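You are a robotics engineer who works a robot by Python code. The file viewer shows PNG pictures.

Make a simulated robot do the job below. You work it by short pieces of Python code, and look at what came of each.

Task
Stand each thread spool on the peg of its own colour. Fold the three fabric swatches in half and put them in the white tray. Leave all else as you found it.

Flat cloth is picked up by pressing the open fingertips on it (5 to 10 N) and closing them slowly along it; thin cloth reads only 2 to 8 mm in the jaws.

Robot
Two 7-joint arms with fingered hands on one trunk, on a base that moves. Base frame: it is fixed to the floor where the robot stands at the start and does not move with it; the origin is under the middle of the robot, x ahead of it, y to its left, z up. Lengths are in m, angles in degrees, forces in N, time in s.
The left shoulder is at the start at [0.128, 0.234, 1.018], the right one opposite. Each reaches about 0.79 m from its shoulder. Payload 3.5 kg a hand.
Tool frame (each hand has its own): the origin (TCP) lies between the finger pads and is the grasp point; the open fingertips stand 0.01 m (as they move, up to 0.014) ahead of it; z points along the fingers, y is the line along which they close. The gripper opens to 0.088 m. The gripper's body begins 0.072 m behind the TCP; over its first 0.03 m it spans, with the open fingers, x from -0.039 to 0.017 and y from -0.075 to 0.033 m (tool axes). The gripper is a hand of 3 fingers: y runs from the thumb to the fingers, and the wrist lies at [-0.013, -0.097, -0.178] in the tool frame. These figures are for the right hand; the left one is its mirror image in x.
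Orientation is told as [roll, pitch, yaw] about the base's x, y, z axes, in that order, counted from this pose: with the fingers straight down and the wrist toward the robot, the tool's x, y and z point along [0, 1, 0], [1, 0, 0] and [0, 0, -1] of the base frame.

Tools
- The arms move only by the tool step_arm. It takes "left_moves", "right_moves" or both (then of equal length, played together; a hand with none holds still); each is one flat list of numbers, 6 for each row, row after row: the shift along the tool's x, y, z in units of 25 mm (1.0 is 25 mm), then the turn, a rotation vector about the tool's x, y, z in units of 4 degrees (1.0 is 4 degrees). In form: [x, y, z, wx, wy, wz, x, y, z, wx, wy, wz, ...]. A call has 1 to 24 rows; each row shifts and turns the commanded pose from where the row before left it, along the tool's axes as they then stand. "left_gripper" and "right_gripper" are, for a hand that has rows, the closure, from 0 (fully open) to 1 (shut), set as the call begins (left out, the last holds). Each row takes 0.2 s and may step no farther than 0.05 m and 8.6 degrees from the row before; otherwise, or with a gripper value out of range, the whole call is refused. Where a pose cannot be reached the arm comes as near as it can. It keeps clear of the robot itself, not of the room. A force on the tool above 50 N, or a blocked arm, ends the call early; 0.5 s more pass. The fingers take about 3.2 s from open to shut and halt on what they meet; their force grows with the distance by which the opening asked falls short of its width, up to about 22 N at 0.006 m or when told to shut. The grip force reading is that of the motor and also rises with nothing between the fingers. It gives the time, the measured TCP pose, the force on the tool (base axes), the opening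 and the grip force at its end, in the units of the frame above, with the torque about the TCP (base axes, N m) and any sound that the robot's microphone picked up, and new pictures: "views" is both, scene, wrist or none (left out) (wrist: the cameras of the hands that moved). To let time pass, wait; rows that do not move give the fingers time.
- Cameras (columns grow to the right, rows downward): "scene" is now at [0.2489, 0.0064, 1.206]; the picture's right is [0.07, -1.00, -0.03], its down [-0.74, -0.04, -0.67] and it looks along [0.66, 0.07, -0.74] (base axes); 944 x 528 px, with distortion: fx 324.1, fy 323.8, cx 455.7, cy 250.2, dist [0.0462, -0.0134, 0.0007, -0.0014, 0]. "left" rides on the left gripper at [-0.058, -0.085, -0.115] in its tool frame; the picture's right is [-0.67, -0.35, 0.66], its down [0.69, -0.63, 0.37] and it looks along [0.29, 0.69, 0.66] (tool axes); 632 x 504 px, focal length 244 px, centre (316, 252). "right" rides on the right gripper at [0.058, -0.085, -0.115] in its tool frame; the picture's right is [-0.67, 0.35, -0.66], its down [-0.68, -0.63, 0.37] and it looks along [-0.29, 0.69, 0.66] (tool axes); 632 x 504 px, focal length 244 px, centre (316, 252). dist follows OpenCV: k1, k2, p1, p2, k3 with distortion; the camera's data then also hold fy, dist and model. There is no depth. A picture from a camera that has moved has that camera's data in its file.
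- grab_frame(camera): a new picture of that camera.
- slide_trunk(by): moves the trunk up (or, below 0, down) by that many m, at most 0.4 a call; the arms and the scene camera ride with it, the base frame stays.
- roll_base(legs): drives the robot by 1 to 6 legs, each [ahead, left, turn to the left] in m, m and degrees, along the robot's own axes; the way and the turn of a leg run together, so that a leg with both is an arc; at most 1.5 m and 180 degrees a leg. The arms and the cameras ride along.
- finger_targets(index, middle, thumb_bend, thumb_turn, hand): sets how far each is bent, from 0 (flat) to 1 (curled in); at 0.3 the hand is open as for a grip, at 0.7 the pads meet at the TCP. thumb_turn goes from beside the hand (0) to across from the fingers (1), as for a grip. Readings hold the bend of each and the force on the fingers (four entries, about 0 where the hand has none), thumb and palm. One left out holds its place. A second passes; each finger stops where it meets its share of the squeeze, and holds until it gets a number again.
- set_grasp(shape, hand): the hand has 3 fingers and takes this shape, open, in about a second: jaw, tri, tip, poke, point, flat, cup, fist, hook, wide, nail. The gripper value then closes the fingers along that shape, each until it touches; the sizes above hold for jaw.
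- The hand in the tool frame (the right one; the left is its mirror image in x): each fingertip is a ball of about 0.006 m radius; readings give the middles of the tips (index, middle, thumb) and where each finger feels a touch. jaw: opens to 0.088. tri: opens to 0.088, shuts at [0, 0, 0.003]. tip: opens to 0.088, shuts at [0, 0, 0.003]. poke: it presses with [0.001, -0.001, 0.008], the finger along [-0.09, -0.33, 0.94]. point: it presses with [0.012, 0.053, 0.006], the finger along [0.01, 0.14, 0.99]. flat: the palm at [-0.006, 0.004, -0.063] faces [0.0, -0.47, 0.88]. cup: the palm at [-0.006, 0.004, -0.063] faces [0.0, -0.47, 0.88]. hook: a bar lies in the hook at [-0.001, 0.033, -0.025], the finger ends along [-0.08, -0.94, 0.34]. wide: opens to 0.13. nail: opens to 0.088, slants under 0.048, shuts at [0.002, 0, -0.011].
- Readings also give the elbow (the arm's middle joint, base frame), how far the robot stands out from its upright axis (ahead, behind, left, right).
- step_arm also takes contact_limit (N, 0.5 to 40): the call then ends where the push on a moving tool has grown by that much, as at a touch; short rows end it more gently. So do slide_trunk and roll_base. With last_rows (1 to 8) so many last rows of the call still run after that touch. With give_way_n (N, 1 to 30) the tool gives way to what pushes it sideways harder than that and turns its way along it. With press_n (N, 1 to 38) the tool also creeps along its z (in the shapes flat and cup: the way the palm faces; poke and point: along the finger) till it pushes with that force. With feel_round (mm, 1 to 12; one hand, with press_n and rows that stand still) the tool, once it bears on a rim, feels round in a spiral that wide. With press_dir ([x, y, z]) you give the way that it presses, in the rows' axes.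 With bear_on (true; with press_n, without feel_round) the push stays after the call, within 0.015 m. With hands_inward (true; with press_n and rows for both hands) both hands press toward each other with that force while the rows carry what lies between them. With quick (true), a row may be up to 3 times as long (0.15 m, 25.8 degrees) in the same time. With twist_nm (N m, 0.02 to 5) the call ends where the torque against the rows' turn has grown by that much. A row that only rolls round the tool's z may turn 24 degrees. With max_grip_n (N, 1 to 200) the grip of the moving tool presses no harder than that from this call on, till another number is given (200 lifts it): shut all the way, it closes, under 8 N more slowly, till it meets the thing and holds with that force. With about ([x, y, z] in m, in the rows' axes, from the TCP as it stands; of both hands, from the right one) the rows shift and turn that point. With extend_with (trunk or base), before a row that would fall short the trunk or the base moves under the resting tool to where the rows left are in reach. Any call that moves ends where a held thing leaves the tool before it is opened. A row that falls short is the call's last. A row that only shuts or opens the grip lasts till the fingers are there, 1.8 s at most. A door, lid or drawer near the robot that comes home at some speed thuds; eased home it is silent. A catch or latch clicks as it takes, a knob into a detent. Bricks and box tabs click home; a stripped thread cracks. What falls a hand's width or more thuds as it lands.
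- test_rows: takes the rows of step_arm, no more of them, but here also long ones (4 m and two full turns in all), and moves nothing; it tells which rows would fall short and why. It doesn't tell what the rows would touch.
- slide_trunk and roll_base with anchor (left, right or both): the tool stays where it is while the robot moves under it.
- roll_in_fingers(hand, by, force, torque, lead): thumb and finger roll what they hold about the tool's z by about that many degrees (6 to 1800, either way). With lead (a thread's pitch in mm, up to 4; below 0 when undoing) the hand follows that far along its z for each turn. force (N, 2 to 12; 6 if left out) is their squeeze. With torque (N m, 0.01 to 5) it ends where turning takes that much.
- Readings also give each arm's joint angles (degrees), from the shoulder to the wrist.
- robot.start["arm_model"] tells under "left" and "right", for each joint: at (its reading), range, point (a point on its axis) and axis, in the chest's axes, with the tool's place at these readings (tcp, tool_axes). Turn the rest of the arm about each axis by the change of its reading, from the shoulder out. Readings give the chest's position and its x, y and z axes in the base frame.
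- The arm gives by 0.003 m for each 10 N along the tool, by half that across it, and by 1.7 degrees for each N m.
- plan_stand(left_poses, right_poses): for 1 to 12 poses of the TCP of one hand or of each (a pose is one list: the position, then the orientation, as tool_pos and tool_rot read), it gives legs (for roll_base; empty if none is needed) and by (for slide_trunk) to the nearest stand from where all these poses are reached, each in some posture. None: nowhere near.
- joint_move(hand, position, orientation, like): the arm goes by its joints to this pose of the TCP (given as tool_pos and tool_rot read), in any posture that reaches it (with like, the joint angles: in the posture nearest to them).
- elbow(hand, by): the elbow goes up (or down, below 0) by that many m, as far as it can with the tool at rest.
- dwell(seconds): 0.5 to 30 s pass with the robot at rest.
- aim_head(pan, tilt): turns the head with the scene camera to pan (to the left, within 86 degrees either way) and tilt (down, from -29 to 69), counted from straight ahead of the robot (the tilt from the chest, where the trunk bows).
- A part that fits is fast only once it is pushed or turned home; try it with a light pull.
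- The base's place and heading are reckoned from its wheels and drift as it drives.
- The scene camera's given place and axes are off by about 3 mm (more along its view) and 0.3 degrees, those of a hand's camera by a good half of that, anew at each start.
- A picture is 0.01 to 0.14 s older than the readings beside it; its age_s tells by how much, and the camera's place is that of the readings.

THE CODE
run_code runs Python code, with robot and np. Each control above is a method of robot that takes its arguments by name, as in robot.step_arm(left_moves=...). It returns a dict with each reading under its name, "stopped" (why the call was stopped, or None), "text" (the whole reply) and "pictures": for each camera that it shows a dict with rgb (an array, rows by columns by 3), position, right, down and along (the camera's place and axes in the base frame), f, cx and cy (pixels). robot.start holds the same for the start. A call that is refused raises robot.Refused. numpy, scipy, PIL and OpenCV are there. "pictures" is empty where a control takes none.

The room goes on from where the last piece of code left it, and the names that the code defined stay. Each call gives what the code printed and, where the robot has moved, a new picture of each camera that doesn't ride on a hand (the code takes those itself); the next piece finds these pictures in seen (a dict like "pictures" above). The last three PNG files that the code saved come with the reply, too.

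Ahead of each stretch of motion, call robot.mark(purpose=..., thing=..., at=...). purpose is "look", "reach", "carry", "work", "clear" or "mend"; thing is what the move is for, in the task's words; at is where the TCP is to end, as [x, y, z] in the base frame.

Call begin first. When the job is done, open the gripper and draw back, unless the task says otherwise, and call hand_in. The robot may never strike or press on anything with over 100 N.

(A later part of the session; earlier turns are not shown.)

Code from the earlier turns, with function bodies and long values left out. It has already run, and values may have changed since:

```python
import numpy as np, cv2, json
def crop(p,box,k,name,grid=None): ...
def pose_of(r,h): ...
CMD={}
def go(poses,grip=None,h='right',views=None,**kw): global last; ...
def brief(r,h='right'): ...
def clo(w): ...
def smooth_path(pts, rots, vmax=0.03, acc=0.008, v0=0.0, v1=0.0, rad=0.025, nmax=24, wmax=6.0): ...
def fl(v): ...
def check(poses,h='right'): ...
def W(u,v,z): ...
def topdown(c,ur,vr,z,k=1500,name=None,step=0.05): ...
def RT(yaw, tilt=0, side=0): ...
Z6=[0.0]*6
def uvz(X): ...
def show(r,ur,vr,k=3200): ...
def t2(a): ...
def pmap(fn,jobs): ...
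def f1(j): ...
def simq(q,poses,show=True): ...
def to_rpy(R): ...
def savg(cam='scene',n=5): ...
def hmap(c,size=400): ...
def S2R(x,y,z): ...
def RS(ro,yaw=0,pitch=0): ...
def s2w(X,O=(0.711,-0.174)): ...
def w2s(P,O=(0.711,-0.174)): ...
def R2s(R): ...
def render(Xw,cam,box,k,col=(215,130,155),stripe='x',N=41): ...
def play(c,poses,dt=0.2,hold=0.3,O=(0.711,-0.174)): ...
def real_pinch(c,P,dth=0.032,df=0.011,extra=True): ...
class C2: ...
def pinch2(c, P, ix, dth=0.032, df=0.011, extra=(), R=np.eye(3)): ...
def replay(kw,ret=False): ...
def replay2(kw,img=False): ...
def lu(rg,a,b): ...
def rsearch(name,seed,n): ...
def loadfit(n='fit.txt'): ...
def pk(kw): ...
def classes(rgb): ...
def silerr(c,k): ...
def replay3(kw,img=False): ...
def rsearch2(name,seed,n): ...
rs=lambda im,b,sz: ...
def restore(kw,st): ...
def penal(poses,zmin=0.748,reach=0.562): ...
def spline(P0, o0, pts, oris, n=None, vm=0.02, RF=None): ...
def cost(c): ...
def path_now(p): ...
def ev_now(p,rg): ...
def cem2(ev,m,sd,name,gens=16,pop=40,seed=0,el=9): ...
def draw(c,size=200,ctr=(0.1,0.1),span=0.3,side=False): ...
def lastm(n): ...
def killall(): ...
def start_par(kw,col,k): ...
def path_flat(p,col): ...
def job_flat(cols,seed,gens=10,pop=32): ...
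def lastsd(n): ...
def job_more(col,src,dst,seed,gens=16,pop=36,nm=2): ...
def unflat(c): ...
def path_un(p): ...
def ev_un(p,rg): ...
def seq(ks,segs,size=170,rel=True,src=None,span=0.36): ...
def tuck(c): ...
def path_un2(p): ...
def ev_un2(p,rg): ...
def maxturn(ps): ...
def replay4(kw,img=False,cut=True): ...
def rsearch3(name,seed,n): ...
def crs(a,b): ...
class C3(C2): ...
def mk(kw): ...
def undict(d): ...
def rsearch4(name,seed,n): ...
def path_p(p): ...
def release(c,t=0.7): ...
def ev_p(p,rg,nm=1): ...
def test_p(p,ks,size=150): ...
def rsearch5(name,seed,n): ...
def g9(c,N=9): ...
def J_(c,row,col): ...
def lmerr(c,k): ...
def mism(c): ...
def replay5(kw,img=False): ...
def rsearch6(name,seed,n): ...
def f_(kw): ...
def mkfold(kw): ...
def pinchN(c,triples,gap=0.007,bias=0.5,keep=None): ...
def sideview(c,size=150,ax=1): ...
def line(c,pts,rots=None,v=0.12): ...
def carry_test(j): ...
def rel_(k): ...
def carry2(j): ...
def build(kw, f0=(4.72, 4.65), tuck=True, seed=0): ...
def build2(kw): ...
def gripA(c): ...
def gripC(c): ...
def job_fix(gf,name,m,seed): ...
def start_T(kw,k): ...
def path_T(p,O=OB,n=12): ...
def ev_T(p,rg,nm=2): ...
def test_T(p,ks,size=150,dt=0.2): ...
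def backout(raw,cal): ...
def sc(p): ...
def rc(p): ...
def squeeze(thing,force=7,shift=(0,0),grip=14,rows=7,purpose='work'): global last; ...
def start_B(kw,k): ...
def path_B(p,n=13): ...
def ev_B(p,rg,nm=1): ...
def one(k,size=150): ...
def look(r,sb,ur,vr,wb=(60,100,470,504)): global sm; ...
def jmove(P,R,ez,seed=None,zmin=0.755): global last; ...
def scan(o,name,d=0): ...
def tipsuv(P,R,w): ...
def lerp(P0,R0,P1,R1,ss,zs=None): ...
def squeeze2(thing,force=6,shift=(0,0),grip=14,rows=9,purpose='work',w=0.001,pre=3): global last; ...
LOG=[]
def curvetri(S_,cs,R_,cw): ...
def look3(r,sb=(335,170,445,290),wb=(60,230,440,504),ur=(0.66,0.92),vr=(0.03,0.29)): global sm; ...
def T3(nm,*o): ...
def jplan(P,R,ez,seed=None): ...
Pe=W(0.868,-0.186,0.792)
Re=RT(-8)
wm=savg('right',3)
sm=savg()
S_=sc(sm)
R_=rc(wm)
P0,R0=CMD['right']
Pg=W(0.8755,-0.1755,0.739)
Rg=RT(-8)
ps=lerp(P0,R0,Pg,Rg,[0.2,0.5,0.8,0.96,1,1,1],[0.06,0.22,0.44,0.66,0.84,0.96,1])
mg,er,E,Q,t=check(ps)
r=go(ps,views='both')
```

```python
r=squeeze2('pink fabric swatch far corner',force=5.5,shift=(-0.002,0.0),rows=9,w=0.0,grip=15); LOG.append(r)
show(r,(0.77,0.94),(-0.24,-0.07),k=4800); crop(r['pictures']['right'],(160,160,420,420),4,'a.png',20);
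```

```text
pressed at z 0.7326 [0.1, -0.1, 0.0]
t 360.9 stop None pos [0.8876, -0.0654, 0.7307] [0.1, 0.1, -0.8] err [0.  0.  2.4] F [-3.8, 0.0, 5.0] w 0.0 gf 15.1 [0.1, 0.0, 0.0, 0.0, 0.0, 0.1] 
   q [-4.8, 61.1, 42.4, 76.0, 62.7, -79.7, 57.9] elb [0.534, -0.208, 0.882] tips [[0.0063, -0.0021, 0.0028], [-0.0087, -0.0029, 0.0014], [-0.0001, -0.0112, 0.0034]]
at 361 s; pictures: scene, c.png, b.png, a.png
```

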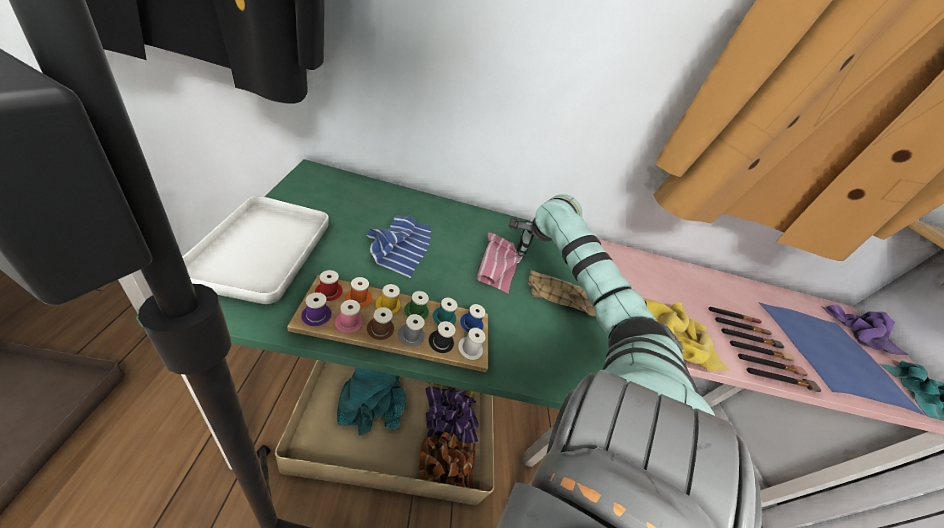

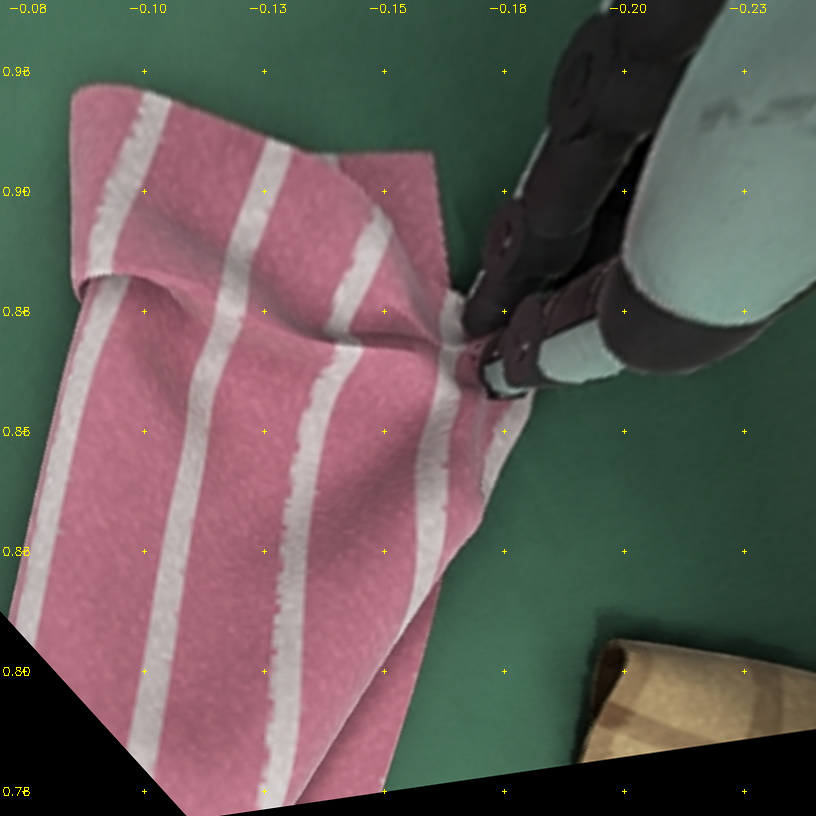

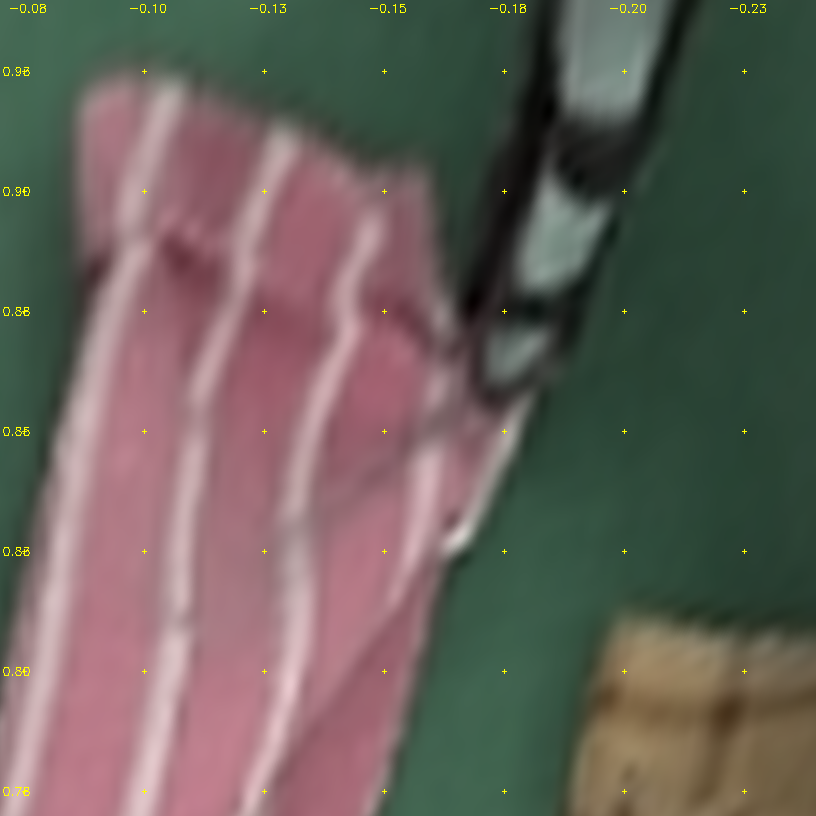

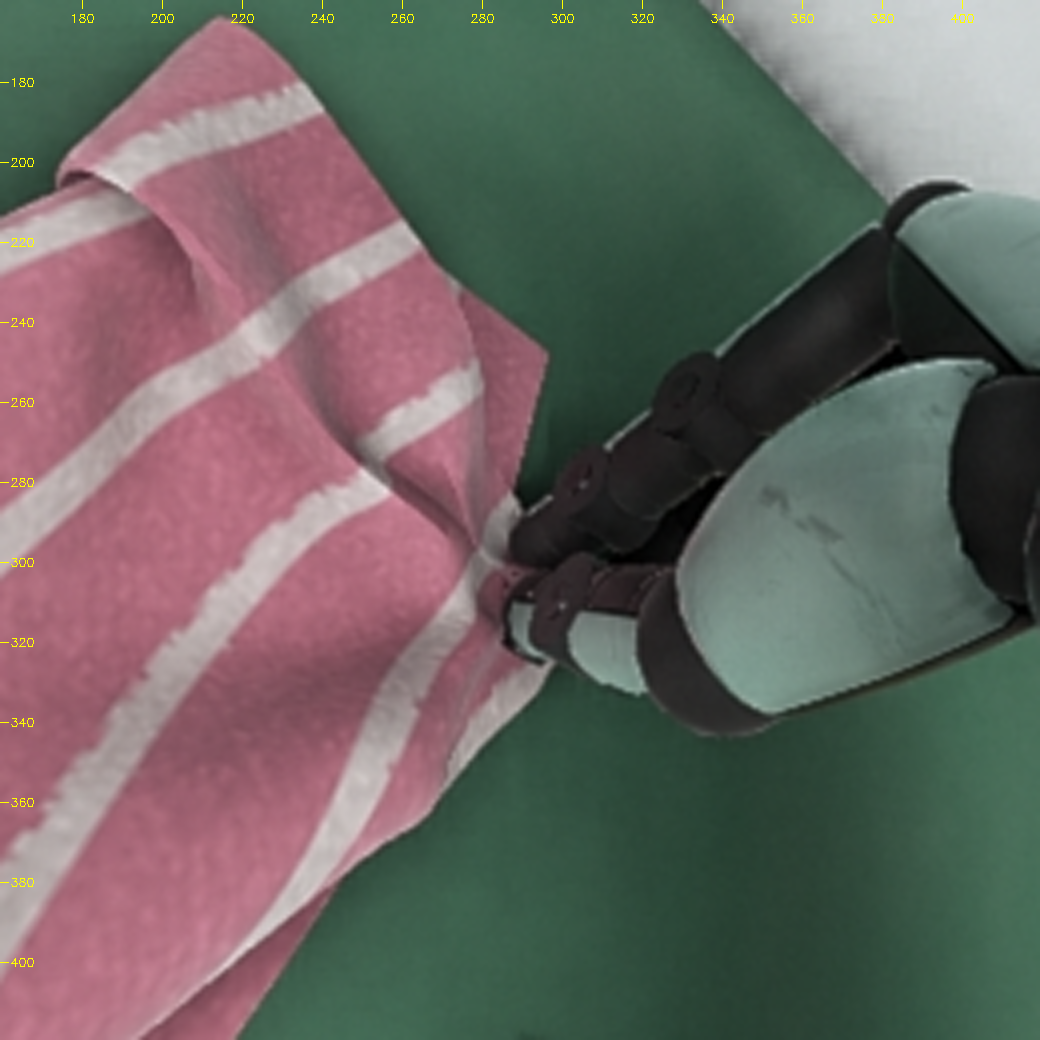

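```python
P0,R0=CMD['right']; print(uvz(P0))
Pe=W(0.886,-0.108,0.786); Re=RT(-6)
ps=smooth_path([P0,W(0.874,-0.172,0.750),W(0.882,-0.145,0.778),Pe],[(0,R0),(0.1,R0),(1,Re)],vmax=0.011,acc=0.002)
mg,er,E,Q,t=check(ps); print(len(ps),mg,er,E[-1],Q[-1],t,maxturn(ps),E[:,2].min(),penal(ps[3:]))
assert mg>5 and E[:,2].min()>0.85
robot.mark(purpose='work',thing='fold pink fabric swatch in half: even up the edges',at=fl(Pe))
r=go(ps,views='both'); brief(r); LOG.append(r)
look3(r,sb=(455,200,555,300),wb=(100,150,480,504),ur=(0.69,0.95),vr=(-0.24,0.02))
```

```text
[ 0.8725 -0.1754  0.7283]
15 61.27352740946954 7.788519641527923e-08 [ 0.5634 -0.1754  0.91  ] [  3.5664  68.8784  36.619   76.5987  67.5251 -89.3295  65.5078] every row is in reach 0.23511774351631576 0.8831036578843579 0
t 364.2 stop None pos [0.8939, 0.0028, 0.785] [0.0, -0.1, 1.2] err [ 1.3 -0.4 -1. ] F [0.0, -1.0, -0.6] w 0.0 gf 15.3 [0.0, 0.1, 0.0, 0.0, 0.0, 0.0] 
   q [3.1, 68.6, 37.0, 77.1, 67.2, -88.9, 65.5] elb [0.563, -0.176, 0.908] tips [[0.0063, -0.0021, 0.0028], [-0.0087, -0.0029, 0.0014], [-0.0003, -0.0101, 0.0028]]
at 364 s; pictures: scene, b.png, a.png, c.png
```

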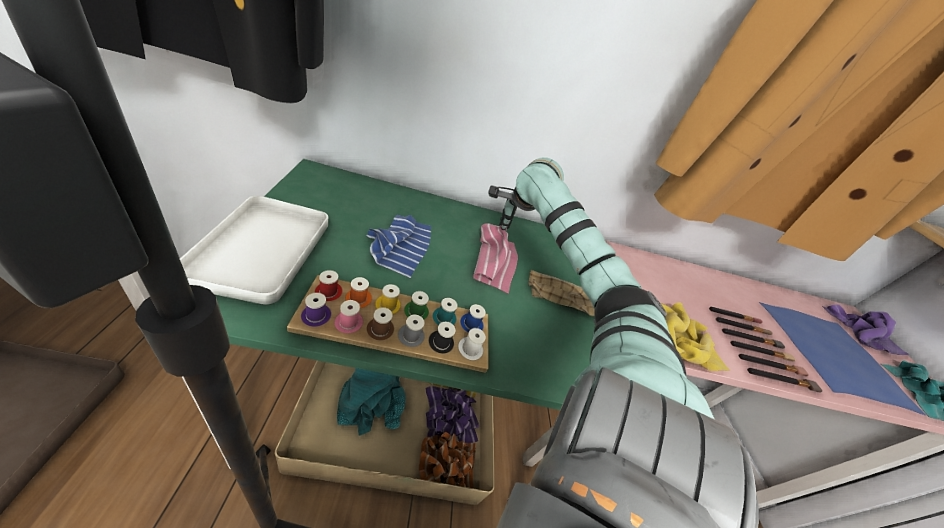

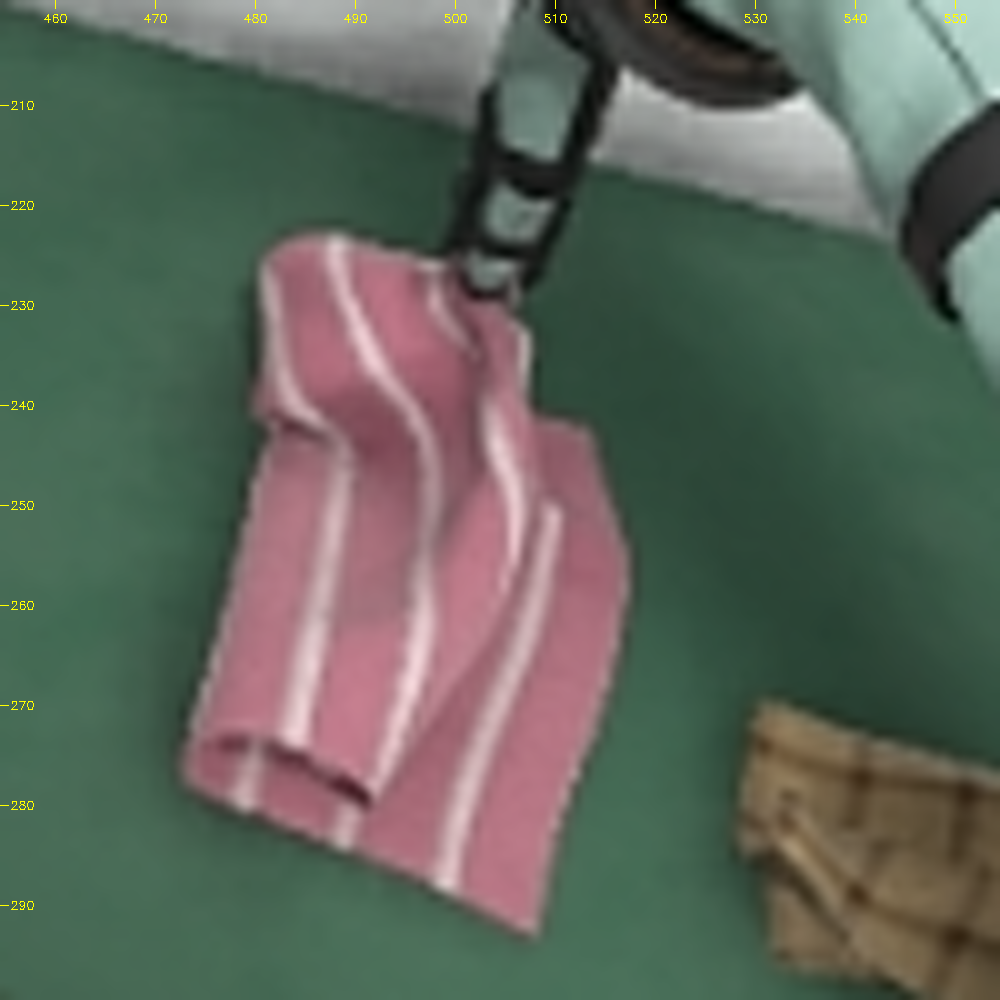

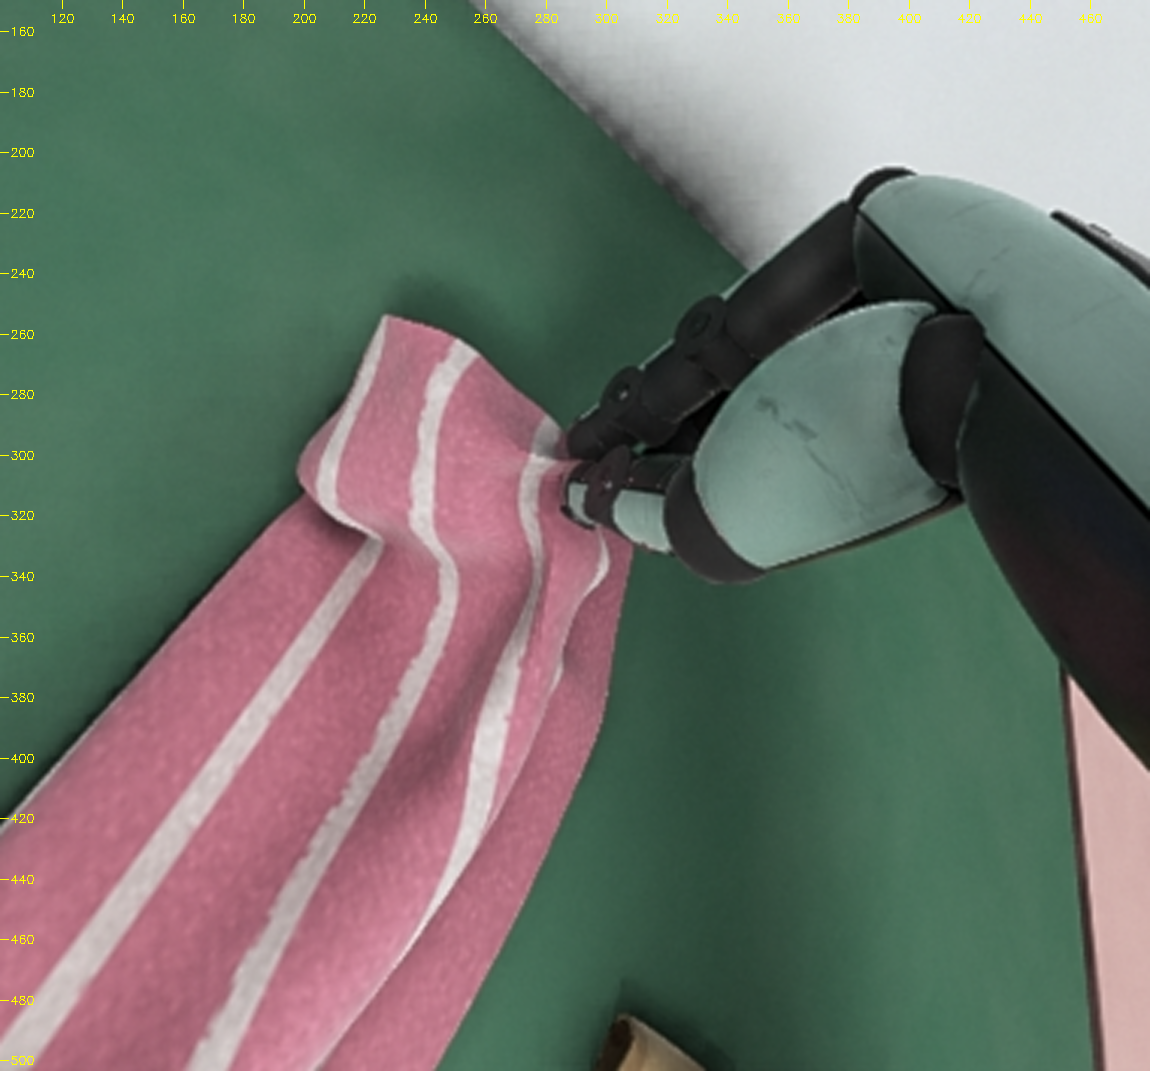

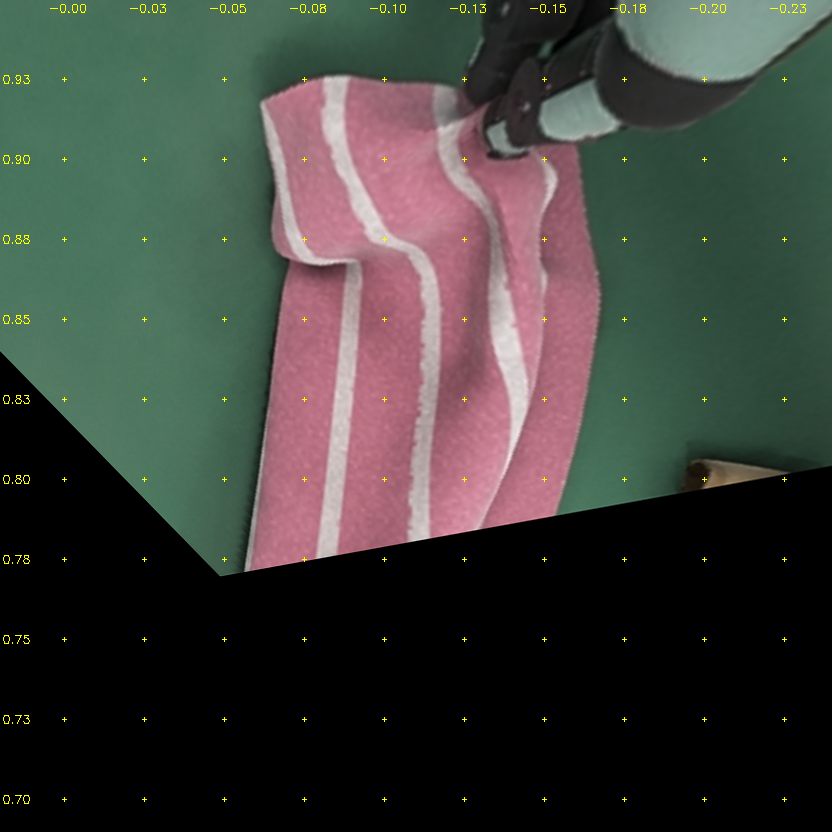

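```python
P0,R0=CMD['right']
Pe=W(0.890,-0.143,0.744); Re=RT(-6)
ps=smooth_path([P0,W(0.888,-0.128,0.770),Pe],[(0,R0),(1,Re)],vmax=0.011,acc=0.003)
mg,er,E,Q,t=check(ps); print(len(ps),mg,er,E[-1],Q[-1],t,maxturn(ps),E[:,2].min(),penal(ps))
assert mg>5 and E[:,2].min()>0.85
robot.mark(purpose='work',thing='fold pink fabric swatch in half: even up the edges',at=fl(Pe))
r=go(ps,views='both'); brief(r); LOG.append(r)
look3(r,sb=(455,200,555,300),wb=(100,150,480,504),ur=(0.69,0.95),vr=(-0.24,0.02))
```

```text
9 66.72776286680504 8.77985923334557e-08 [ 0.5525 -0.1867  0.8923] [  0.7278  64.8826  37.8862  72.9617  63.7486 -80.8299  58.2313] every row is in reach 1.9083328088781107e-14 0.8923362860550494 0
t 366.2 stop None pos [0.9021, -0.0312, 0.7436] [0.1, -0.1, 1.2] err [ 1.2 -0.2 -0.4] F [0.7, -1.0, -0.1] w 0.0 gf 15.2 [0.0, 0.0, 0.0, 0.0, 0.1, 0.0] 
   q [0.7, 64.9, 37.8, 72.7, 63.6, -80.1, 58.0] elb [0.552, -0.186, 0.893] tips [[0.0063, -0.0021, 0.0028], [-0.0087, -0.0029, 0.0014], [-0.0003, -0.0101, 0.0028]]
at 366 s; pictures: scene, b.png, a.png, c.png
```

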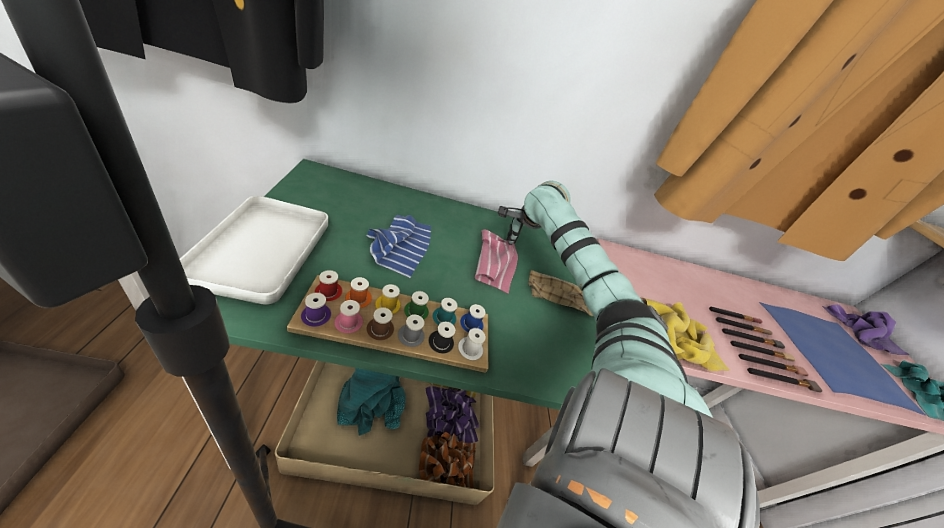

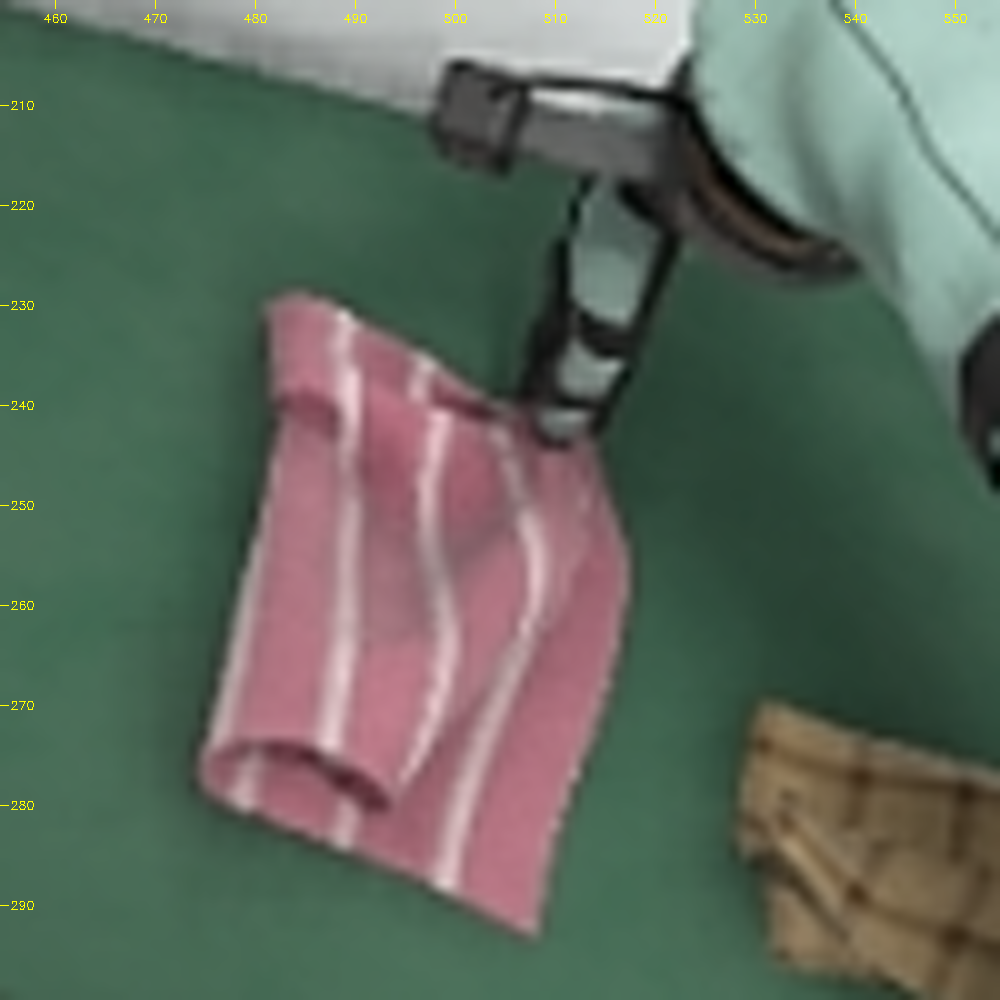

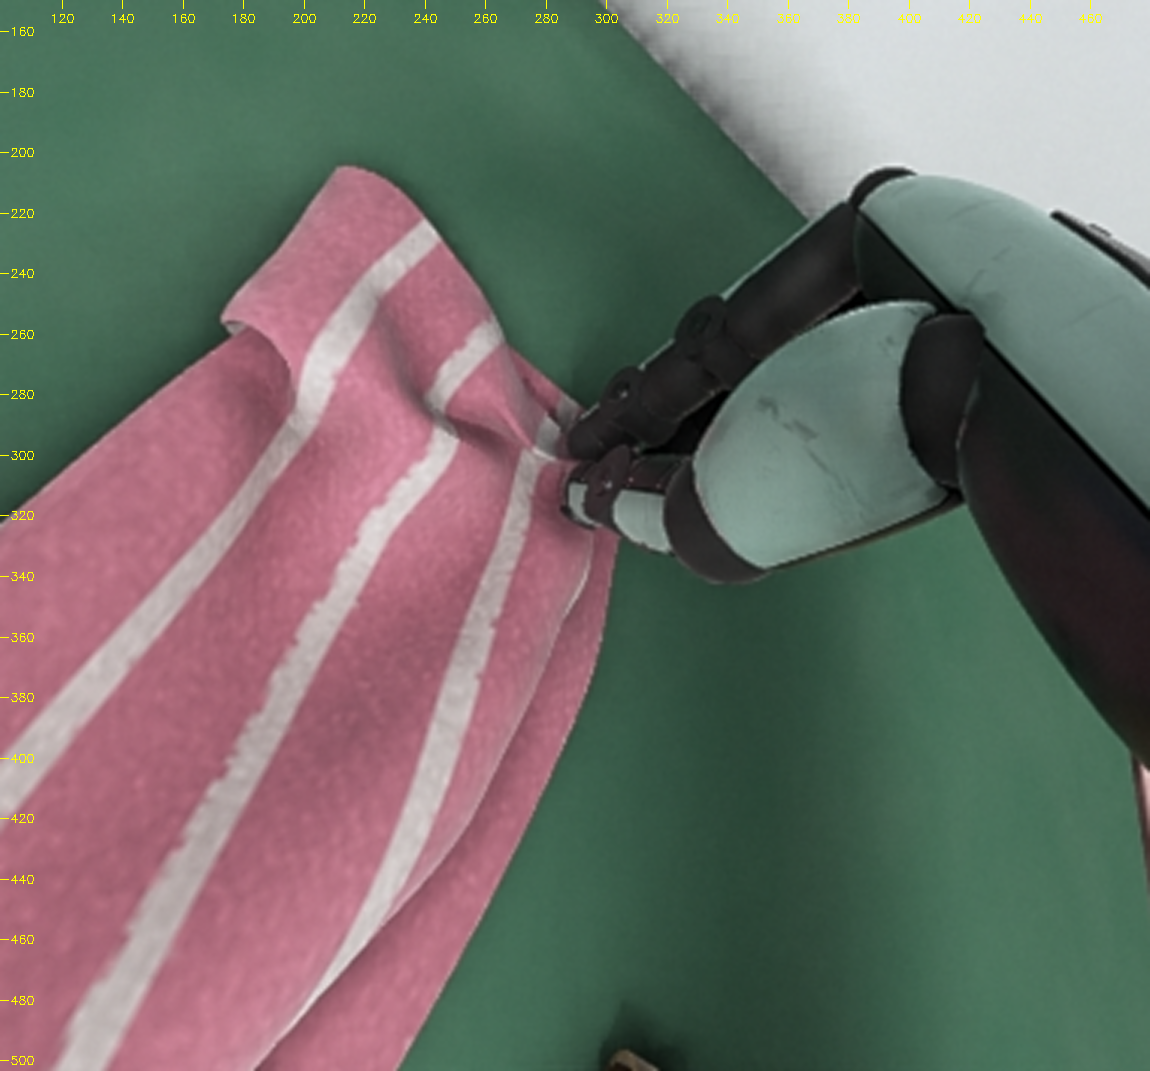

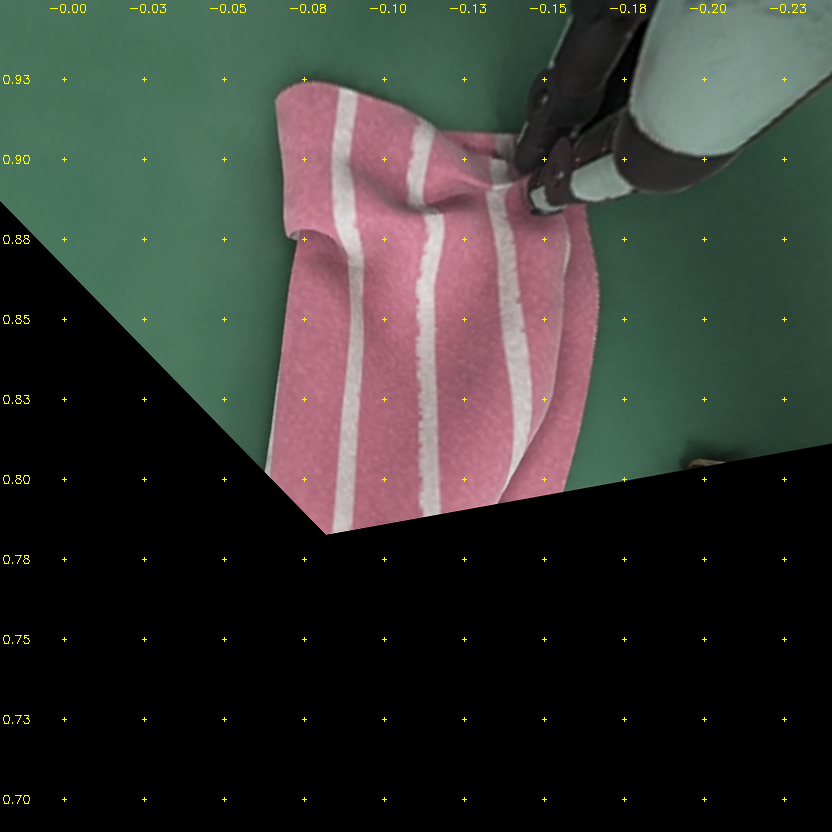

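```python
P0,R0=CMD['right']
Pe=W(0.884,-0.112,0.762); Re=RT(-6)
ps=[(P0,R0)]*2+smooth_path([P0,W(0.892,-0.145,0.768),W(0.887,-0.122,0.770),Pe],[(0,R0),(1,Re)],vmax=0.011,acc=0.003,rad=0.015)
mg,er,E,Q,t=check(ps); print(len(ps),mg,er,E[-1],Q[-1],t,maxturn(ps),E[:,2].min(),penal(ps))
robot.mark(purpose='reach',thing='pink fabric swatch: middle of the far end',at=fl(Pe))
r=go(ps,grip=clo(0.044),views='both'); brief(r); LOG.append(r)
look3(r,sb=(455,200,555,300),wb=(100,150,480,504),ur=(0.69,0.95),vr=(-0.24,0.02))
```

```text
11 66.29891115046392 1.4024633156841364e-07 [ 0.5587 -0.1796  0.8984] [  2.5307  66.615   35.6814  76.9906  65.0286 -86.1095  64.8655] every row is in reach 6.3611093629270335e-15 0.89299153375257 0
t 369.7 stop None pos [0.8921, -0.0015, 0.761] [0.1, -0.2, 1.2] err [ 1.  -0.5 -1. ] F [0.7, 0.0, -0.3] w 0.0442 gf 0.0 [0.1, 0.0, 0.0, 0.0, 0.0, 0.0] 
   q [2.5, 66.3, 35.9, 76.9, 64.6, -85.5, 64.5] elb [0.558, -0.179, 0.897] tips [[0.0051, 0.0281, 0.0021], [-0.0087, 0.0273, 0.0035], [0.0005, -0.0293, 0.0021]]
at 370 s; pictures: scene, b.png, a.png, c.png
```

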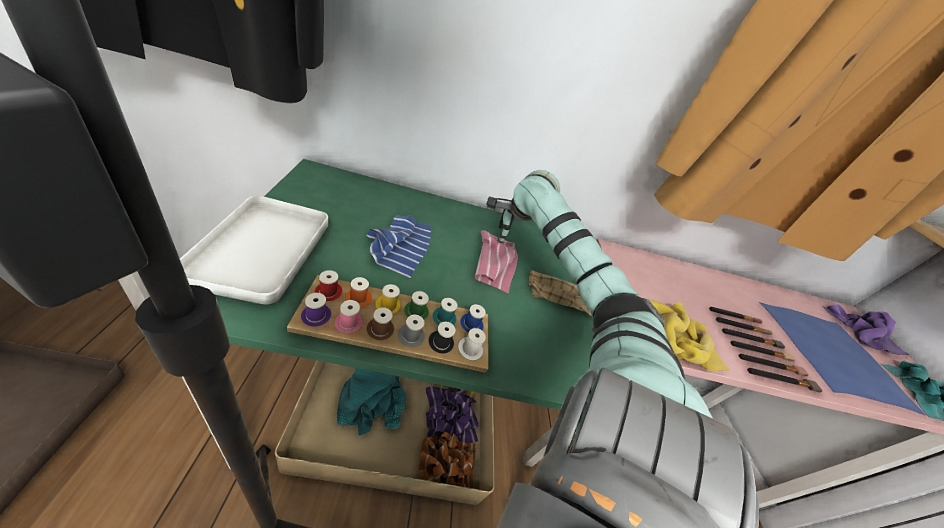

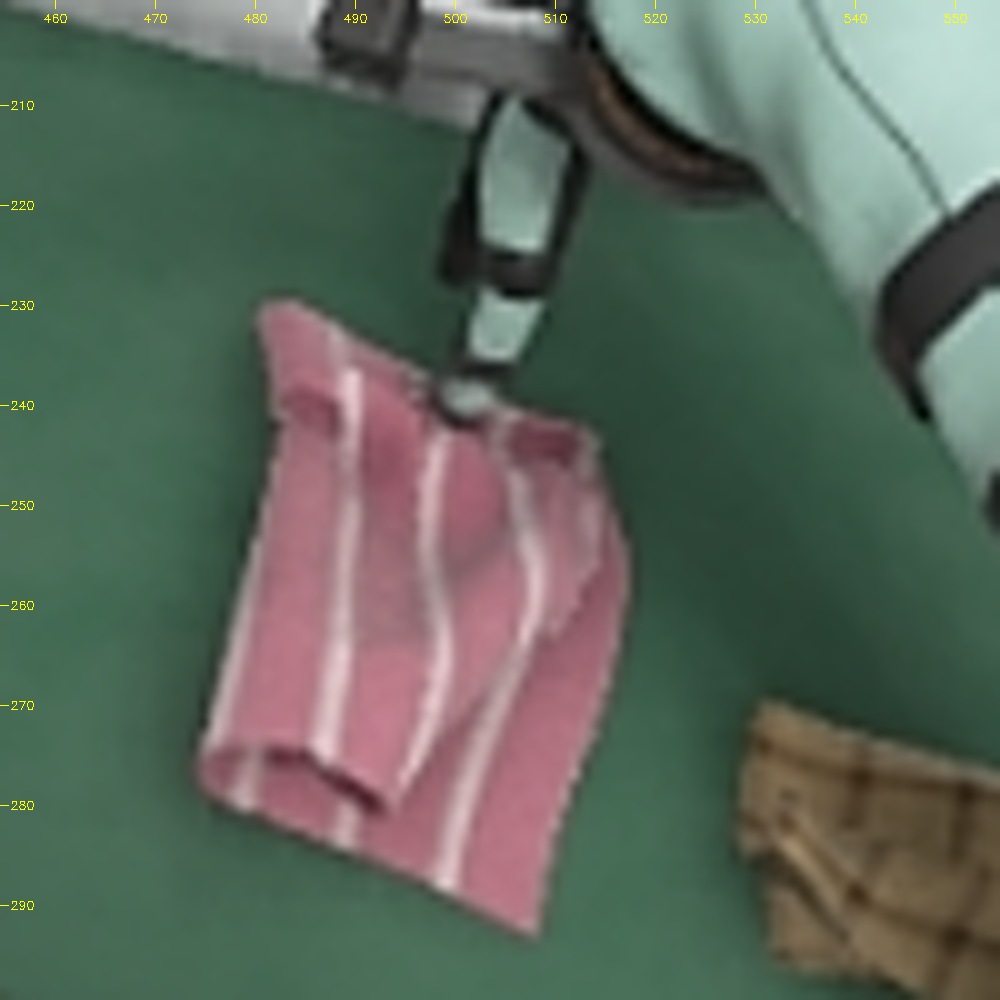

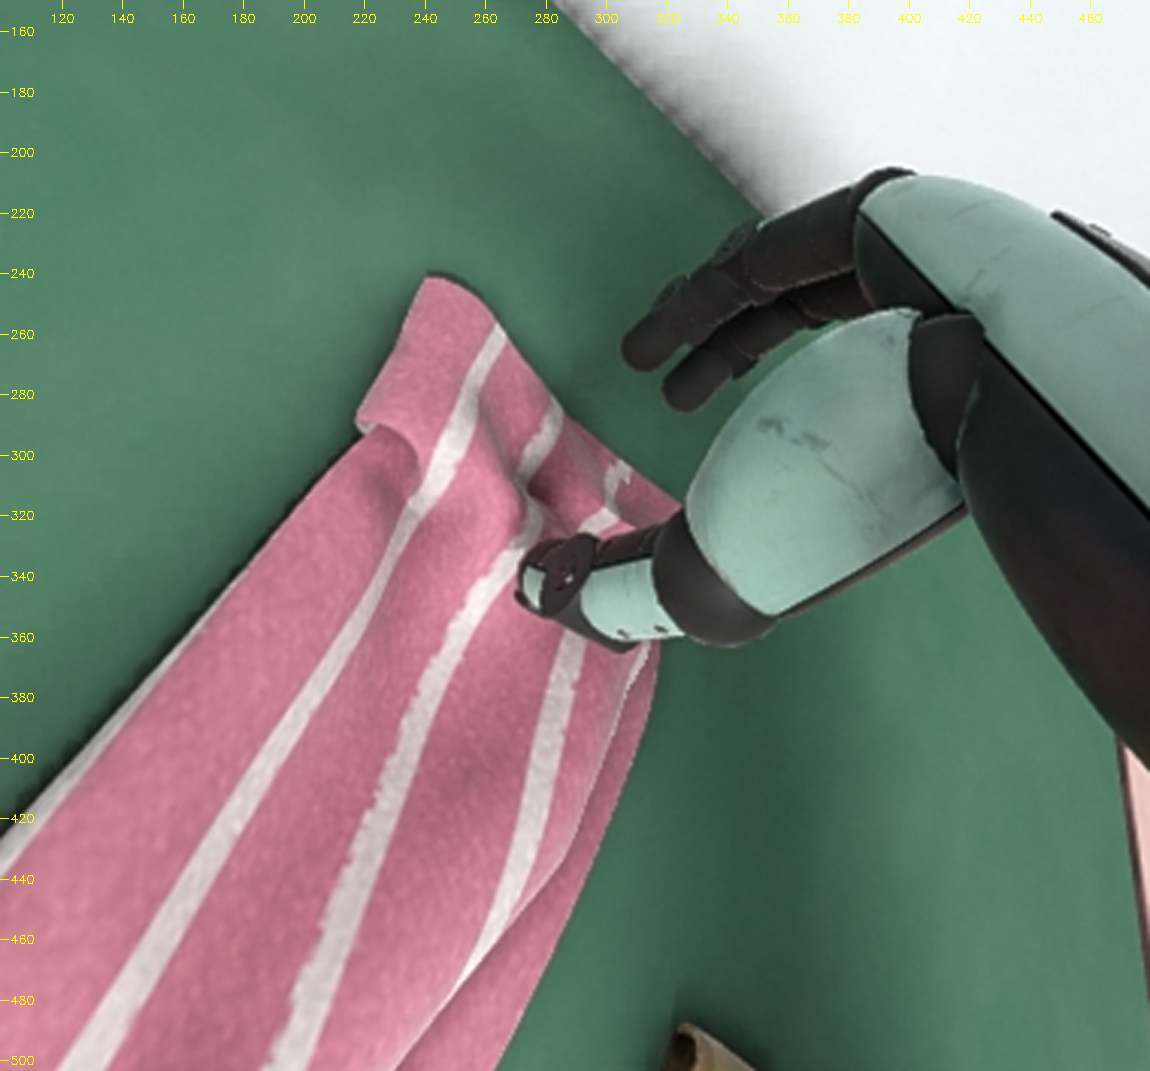

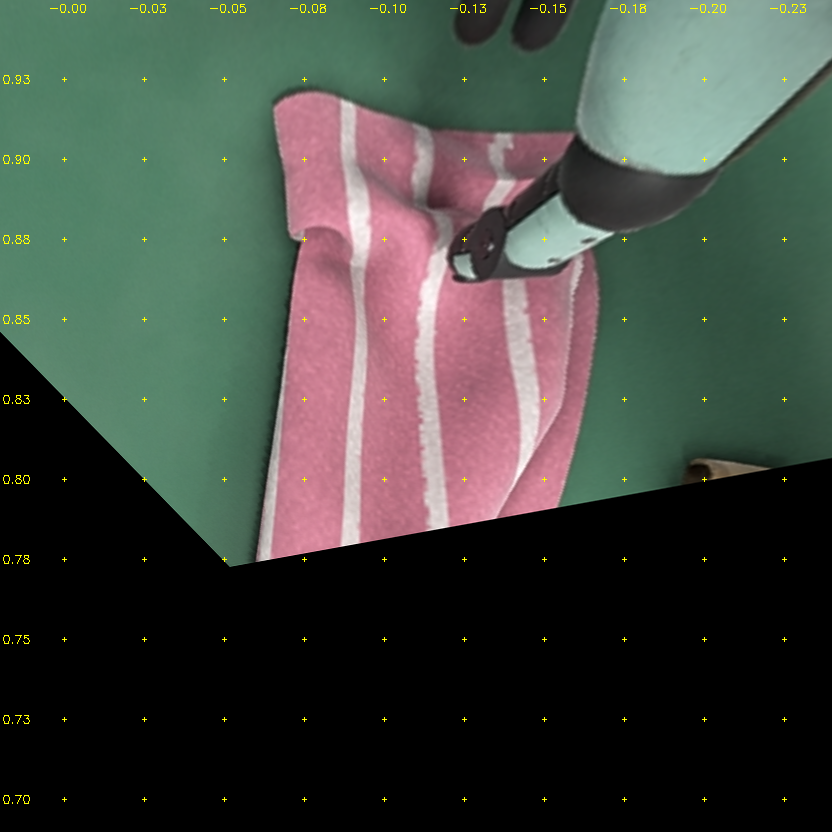

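```python
P0,R0=CMD['right']
Pg=W(0.880,-0.1105,0.736); Rg=RT(-5)
print(tipsuv(Pg,Rg,0.045))
ps=lerp(P0,R0,Pg,Rg,[0.3,0.7,1,1],[0.15,0.5,0.85,1])
robot.mark(purpose='reach',thing='pink fabric swatch: middle of the far end',at=fl(Pg))
r=go(ps); 
r=robot.step_arm(right_moves=Z6*4,press_n=7,views='both'); last=r; CMD['right']=pose_of(r,'right'); brief(r); LOG.append(r)
show(r,(0.78,0.95),(-0.20,-0.03),k=4800); crop(r['pictures']['right'],(160,160,420,420),4,'a.png',20)
print(np.round([uvz(np.array(r['right_tool_pos'])+pose_of(r,'right')[1]@np.array(t)) for t in r['right_fingertips']],4))
```

```text
[array([ 0.9083, -0.108 ,  0.733 ]), array([ 0.9076, -0.1219,  0.733 ]), array([ 0.8516, -0.108 ,  0.734 ])]
t 371.7 stop None pos [0.8878, -0.0007, 0.7307] [0.0, 0.0, 2.0] err [0. 0. 0.] F [1.1, -0.9, 6.7] w 0.0444 gf 0.1 [0.1, 0.0, 0.0, 0.1, 0.0, 0.0] 
   q [3.0, 63.7, 33.4, 75.9, 61.5, -81.1, 62.7] elb [0.552, -0.178, 0.884] tips [[0.0051, 0.0281, 0.0021], [-0.0087, 0.0273, 0.0035], [0.0005, -0.0293, 0.0021]]
[[ 0.9092 -0.1087  0.7286]
 [ 0.9072 -0.1224  0.7272]
 [ 0.8517 -0.1081  0.7286]]
at 372 s; pictures: scene, c.png, b.png, a.png
```

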